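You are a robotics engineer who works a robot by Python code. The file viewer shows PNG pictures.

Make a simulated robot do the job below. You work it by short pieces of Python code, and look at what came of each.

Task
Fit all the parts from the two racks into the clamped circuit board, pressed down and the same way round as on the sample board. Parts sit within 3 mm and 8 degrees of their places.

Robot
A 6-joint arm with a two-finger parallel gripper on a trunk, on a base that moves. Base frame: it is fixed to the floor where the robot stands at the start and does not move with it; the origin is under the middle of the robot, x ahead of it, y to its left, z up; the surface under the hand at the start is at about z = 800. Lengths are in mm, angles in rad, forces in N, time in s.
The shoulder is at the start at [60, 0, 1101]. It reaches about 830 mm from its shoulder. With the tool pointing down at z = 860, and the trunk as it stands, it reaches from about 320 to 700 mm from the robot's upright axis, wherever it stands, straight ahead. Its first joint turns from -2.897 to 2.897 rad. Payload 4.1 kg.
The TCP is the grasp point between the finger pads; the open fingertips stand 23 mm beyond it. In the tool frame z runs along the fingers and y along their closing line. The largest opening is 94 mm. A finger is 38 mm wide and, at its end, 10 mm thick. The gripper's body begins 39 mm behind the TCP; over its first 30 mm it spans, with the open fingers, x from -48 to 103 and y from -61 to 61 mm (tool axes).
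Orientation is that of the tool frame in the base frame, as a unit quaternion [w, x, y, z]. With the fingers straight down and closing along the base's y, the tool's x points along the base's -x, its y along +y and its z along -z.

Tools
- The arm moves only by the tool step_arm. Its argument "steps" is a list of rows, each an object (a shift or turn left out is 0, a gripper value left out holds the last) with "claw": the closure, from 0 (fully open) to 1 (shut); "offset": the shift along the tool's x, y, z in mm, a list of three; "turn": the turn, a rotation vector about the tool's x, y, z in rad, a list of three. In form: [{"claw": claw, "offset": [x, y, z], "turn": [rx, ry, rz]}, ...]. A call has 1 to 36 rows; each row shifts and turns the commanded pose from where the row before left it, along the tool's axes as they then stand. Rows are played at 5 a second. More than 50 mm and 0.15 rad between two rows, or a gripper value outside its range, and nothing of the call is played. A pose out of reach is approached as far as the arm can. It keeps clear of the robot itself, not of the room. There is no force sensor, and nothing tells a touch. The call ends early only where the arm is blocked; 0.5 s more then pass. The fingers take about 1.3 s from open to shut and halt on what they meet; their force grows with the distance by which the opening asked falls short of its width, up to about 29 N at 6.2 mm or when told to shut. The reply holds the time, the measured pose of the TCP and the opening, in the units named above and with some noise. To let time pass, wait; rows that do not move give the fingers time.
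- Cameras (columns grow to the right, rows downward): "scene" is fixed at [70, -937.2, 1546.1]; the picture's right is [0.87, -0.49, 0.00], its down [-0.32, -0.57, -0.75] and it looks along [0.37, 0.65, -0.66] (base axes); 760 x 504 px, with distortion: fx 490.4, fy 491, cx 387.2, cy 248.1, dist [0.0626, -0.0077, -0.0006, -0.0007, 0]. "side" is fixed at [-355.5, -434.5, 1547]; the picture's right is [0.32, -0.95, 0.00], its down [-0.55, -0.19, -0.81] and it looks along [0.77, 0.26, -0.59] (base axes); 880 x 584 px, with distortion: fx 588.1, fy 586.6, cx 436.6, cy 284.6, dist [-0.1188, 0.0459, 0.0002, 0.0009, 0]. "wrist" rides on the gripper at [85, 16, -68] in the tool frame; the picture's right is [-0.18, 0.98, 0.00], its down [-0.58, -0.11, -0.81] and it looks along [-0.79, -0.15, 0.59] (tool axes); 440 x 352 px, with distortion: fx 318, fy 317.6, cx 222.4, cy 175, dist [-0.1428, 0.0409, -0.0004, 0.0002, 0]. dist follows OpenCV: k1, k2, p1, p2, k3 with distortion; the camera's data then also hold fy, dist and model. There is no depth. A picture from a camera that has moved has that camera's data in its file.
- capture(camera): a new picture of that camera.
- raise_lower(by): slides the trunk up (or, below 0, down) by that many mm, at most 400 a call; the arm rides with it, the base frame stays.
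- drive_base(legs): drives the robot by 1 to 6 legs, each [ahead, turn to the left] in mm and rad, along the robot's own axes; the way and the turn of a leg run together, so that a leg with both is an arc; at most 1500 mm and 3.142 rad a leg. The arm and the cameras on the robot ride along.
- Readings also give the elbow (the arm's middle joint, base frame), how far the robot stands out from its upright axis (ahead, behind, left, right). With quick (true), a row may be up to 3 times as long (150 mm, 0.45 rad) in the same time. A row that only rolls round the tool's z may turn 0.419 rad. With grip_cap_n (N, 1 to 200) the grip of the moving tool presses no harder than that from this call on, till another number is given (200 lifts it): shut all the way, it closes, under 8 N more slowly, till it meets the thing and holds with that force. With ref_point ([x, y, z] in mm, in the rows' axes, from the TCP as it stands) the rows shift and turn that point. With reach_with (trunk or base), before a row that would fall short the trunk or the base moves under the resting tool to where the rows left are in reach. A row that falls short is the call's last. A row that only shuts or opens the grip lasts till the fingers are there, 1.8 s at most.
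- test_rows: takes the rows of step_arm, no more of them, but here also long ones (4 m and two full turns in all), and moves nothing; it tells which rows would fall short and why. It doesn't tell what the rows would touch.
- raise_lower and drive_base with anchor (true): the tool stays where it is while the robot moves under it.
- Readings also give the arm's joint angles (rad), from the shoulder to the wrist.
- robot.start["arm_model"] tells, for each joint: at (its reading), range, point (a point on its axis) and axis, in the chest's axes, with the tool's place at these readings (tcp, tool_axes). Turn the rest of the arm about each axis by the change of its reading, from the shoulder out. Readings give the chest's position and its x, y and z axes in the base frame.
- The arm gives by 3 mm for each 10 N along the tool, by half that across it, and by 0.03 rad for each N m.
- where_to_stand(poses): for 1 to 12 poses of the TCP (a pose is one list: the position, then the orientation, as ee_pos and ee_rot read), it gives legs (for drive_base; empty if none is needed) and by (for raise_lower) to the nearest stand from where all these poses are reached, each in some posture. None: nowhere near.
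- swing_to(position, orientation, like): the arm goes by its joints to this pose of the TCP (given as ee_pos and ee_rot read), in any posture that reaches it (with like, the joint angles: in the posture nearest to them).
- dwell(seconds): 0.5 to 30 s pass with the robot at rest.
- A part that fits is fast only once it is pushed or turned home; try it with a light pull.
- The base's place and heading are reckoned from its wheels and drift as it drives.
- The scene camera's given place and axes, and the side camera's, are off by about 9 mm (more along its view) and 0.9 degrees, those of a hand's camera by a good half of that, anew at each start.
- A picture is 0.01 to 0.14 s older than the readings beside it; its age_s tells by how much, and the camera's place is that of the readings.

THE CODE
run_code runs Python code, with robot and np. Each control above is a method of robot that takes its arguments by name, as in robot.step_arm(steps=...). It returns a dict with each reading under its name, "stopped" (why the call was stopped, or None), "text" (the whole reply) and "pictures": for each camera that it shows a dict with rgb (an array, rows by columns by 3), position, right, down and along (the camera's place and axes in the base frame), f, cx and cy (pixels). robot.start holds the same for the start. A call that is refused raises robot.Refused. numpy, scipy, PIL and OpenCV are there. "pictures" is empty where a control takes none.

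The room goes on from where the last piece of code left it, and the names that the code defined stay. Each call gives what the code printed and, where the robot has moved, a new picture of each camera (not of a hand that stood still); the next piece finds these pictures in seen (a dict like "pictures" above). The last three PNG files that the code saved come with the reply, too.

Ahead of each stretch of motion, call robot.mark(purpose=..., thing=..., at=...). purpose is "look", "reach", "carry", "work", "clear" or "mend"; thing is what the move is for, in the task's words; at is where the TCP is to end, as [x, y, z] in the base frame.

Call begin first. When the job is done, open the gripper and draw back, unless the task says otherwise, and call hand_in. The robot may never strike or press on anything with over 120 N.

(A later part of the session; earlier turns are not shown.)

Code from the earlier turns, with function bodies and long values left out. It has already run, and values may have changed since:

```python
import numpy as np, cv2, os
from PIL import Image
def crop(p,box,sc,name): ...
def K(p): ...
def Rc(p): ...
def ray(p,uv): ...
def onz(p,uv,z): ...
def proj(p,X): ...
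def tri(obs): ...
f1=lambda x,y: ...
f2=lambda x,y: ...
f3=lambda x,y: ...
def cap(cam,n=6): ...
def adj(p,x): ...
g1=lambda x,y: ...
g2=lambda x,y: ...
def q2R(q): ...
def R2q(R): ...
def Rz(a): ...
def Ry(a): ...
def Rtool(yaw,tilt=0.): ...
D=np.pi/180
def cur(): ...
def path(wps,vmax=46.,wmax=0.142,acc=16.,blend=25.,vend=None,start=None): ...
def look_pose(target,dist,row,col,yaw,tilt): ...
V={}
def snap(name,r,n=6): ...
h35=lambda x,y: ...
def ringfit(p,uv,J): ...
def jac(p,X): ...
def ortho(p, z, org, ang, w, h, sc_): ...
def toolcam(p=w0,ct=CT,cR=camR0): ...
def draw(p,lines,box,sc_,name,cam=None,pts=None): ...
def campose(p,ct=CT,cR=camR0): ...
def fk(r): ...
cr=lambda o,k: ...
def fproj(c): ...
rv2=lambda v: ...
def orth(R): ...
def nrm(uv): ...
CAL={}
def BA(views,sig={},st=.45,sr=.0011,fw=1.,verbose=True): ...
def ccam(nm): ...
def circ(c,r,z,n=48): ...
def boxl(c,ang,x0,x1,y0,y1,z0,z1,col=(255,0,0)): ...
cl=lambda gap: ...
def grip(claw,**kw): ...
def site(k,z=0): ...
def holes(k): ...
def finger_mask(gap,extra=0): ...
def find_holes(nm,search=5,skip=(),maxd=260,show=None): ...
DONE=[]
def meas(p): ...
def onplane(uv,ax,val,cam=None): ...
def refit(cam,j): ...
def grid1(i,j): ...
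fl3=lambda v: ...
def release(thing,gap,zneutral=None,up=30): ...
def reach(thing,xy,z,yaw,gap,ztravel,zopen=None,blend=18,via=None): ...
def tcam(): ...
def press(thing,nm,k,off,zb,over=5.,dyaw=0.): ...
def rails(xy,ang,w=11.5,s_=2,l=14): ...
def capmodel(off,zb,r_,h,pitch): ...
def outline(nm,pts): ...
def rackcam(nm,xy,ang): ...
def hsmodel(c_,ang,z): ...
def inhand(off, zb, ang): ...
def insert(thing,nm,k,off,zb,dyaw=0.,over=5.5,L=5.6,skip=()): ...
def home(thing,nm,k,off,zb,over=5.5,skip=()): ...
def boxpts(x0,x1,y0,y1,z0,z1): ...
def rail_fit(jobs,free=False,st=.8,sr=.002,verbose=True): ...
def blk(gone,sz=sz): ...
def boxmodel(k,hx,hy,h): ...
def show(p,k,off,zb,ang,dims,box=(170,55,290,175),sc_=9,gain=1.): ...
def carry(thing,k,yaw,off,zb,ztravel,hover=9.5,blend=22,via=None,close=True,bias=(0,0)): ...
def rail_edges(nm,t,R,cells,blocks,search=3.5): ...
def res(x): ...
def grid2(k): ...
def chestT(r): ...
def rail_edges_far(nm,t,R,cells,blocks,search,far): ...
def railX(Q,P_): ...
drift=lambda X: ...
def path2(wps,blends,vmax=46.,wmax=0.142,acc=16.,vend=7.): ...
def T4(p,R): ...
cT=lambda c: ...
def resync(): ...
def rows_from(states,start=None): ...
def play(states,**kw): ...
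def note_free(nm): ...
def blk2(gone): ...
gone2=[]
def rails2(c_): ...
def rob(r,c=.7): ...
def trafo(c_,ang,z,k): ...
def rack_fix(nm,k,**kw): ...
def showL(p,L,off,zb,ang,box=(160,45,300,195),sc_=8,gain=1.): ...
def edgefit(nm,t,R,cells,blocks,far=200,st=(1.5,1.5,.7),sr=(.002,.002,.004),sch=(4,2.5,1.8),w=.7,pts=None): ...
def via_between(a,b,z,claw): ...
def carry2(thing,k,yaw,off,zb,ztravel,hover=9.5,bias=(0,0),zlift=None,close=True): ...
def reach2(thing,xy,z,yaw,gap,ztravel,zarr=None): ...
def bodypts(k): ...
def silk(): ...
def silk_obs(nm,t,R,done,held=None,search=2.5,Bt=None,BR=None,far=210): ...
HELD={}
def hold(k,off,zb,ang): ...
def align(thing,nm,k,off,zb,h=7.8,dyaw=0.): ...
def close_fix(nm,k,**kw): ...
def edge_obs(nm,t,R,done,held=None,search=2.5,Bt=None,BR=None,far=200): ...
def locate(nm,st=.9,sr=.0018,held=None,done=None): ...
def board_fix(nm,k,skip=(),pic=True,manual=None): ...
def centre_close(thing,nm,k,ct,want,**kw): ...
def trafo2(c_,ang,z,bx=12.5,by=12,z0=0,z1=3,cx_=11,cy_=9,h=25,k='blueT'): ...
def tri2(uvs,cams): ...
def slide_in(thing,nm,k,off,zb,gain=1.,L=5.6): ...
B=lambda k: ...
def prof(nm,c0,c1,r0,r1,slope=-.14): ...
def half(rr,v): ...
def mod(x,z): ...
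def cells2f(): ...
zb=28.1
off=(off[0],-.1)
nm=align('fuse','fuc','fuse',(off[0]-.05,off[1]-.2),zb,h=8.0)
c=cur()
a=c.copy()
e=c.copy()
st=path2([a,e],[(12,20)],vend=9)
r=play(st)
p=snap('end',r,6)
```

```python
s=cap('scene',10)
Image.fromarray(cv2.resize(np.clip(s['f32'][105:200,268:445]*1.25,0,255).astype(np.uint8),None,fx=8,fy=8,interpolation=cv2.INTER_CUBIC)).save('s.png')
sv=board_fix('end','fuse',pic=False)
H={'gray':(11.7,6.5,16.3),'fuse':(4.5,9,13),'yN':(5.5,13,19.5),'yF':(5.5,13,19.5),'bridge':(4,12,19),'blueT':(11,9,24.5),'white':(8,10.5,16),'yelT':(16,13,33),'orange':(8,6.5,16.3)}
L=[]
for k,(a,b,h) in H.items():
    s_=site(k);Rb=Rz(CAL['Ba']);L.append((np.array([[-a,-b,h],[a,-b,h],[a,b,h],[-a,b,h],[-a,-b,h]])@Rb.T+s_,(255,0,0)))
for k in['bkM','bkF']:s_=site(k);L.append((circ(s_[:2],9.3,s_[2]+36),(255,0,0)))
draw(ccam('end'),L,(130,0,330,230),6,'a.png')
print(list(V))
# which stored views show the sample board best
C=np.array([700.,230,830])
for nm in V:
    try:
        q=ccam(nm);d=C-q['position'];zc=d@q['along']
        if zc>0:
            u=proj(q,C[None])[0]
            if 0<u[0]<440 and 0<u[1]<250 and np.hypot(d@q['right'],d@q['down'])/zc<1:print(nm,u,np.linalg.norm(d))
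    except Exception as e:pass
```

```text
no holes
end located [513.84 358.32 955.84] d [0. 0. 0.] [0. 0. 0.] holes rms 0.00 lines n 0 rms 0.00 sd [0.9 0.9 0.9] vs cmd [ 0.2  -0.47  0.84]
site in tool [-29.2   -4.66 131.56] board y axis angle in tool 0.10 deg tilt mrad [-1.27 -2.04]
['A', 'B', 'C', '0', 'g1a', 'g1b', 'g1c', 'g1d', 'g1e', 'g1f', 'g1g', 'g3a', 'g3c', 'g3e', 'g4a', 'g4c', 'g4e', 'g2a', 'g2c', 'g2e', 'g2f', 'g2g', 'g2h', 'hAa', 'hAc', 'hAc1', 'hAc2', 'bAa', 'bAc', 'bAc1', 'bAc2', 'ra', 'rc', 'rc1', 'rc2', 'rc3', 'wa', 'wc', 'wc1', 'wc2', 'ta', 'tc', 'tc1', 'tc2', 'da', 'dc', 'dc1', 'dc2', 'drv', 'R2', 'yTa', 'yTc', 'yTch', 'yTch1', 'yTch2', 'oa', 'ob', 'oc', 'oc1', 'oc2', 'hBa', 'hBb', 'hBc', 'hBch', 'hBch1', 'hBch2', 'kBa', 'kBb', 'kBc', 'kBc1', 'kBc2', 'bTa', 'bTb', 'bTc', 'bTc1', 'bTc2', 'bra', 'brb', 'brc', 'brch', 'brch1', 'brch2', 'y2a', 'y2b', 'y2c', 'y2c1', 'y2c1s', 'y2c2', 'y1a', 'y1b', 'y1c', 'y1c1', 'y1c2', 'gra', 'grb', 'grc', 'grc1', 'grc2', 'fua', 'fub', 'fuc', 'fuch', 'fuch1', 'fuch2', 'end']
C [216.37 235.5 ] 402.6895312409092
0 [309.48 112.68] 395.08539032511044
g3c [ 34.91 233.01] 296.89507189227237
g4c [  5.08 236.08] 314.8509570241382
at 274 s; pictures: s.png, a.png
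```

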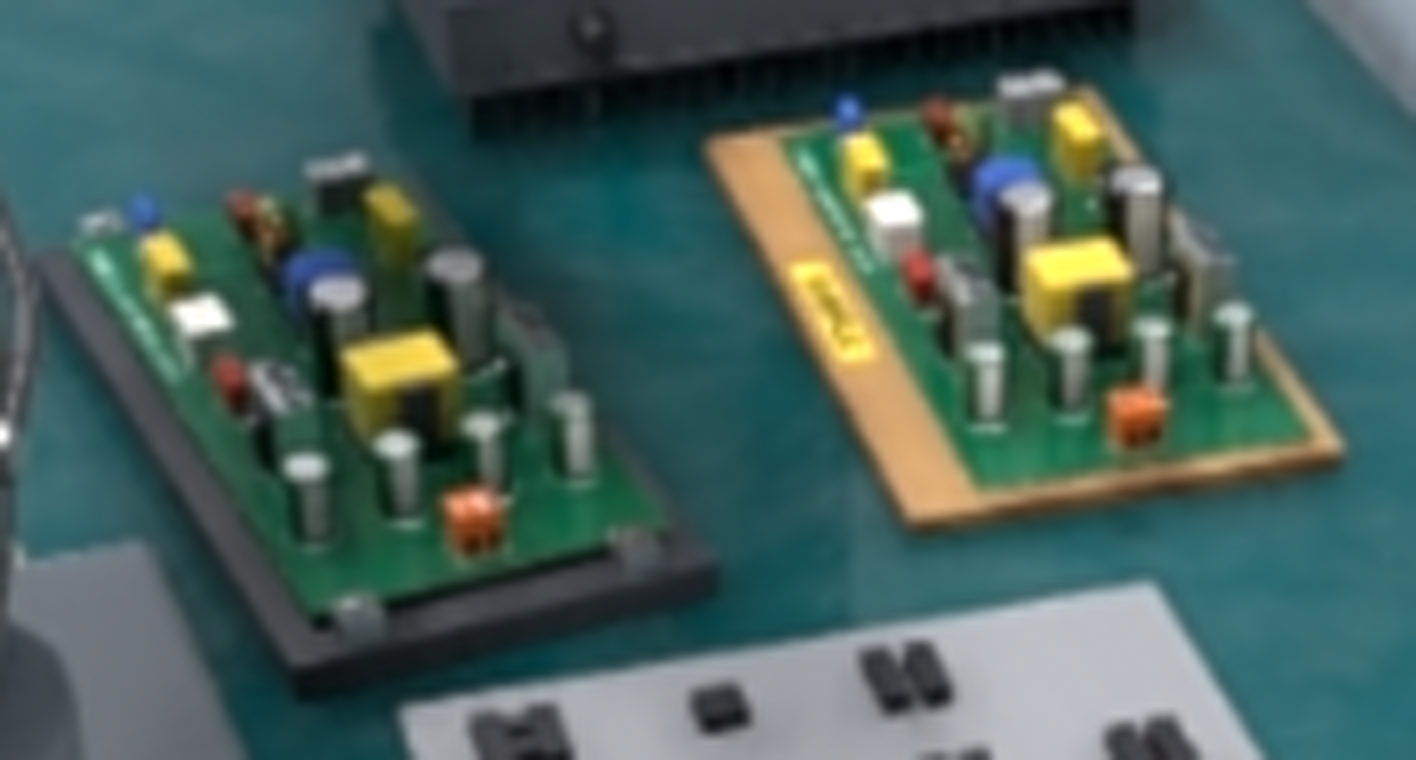

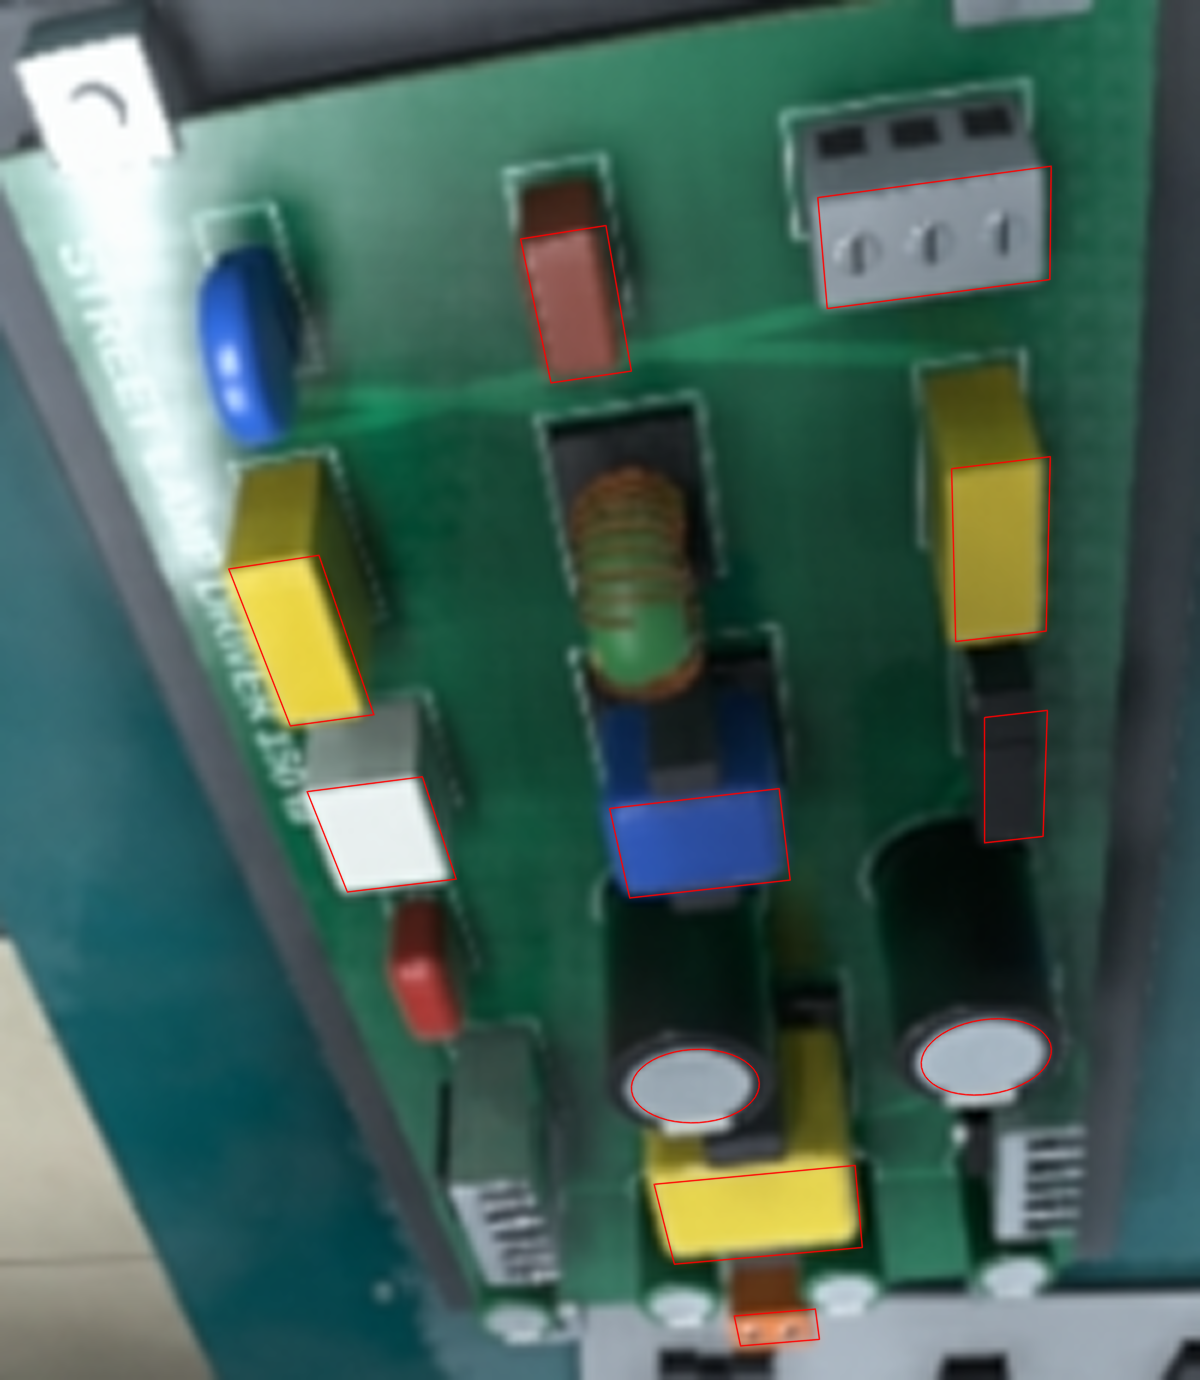

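```python
for nm,box,n_ in [('C',(90,170,350,262),'a.png'),('0',(190,50,440,190),'b.png')]:
    f=V[nm]['f32'] if 'f32' in V[nm] else V[nm]['rgb']
    x0,y0,x1,y1=box;Image.fromarray(cv2.resize(np.clip((f[y0:y1,x0:x1]/255)**.8*255,0,255).astype(np.uint8),None,fx=5.5,fy=5.5,interpolation=cv2.INTER_CUBIC)).save(n_)
```

```text
at 274 s; pictures: a.png, b.png
```

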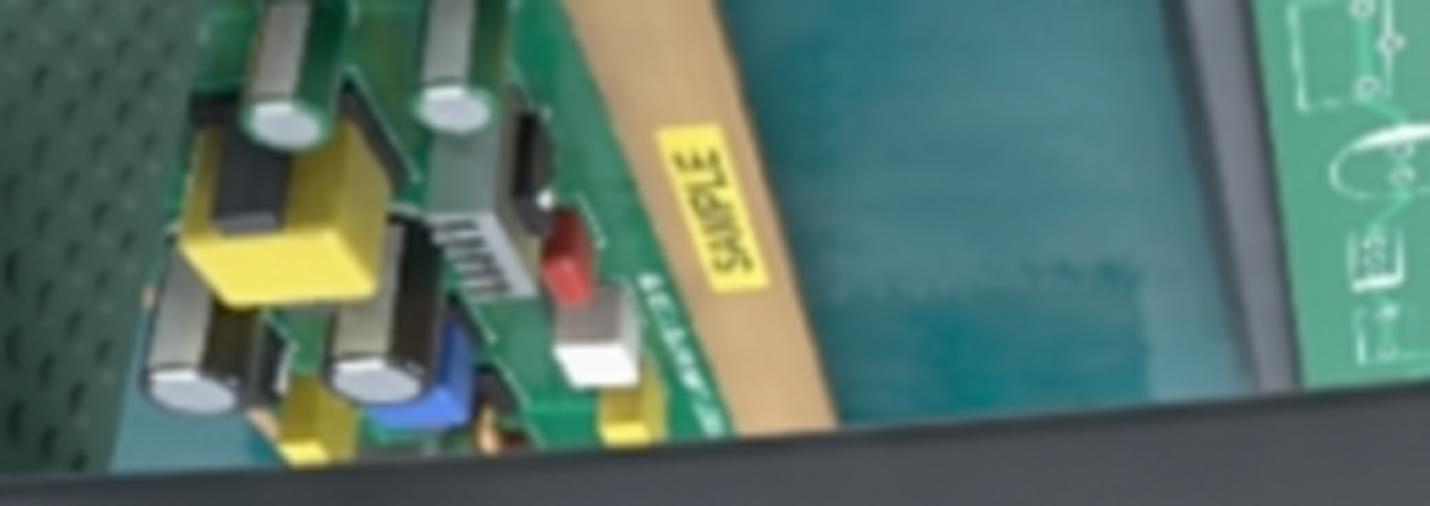

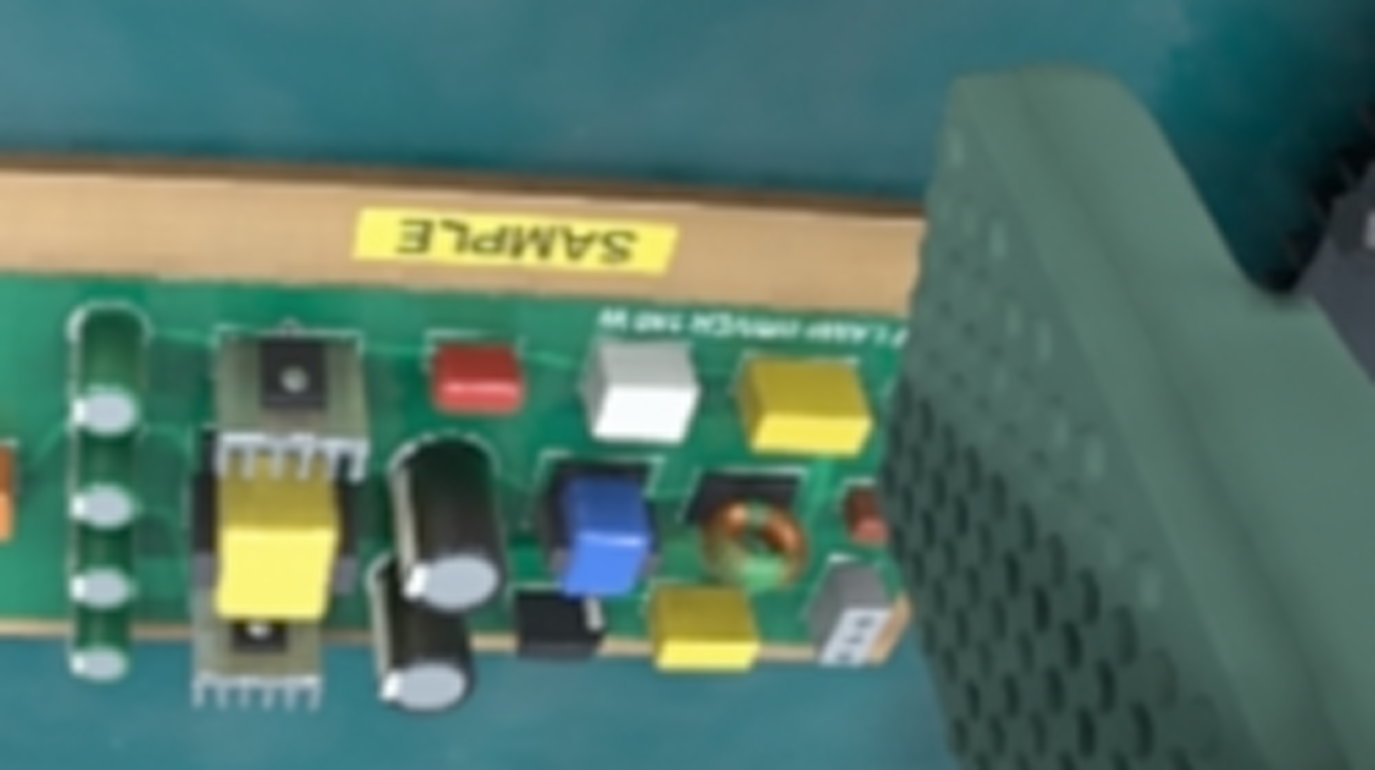

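Request:
hand_in()

```text
Handed in.
```

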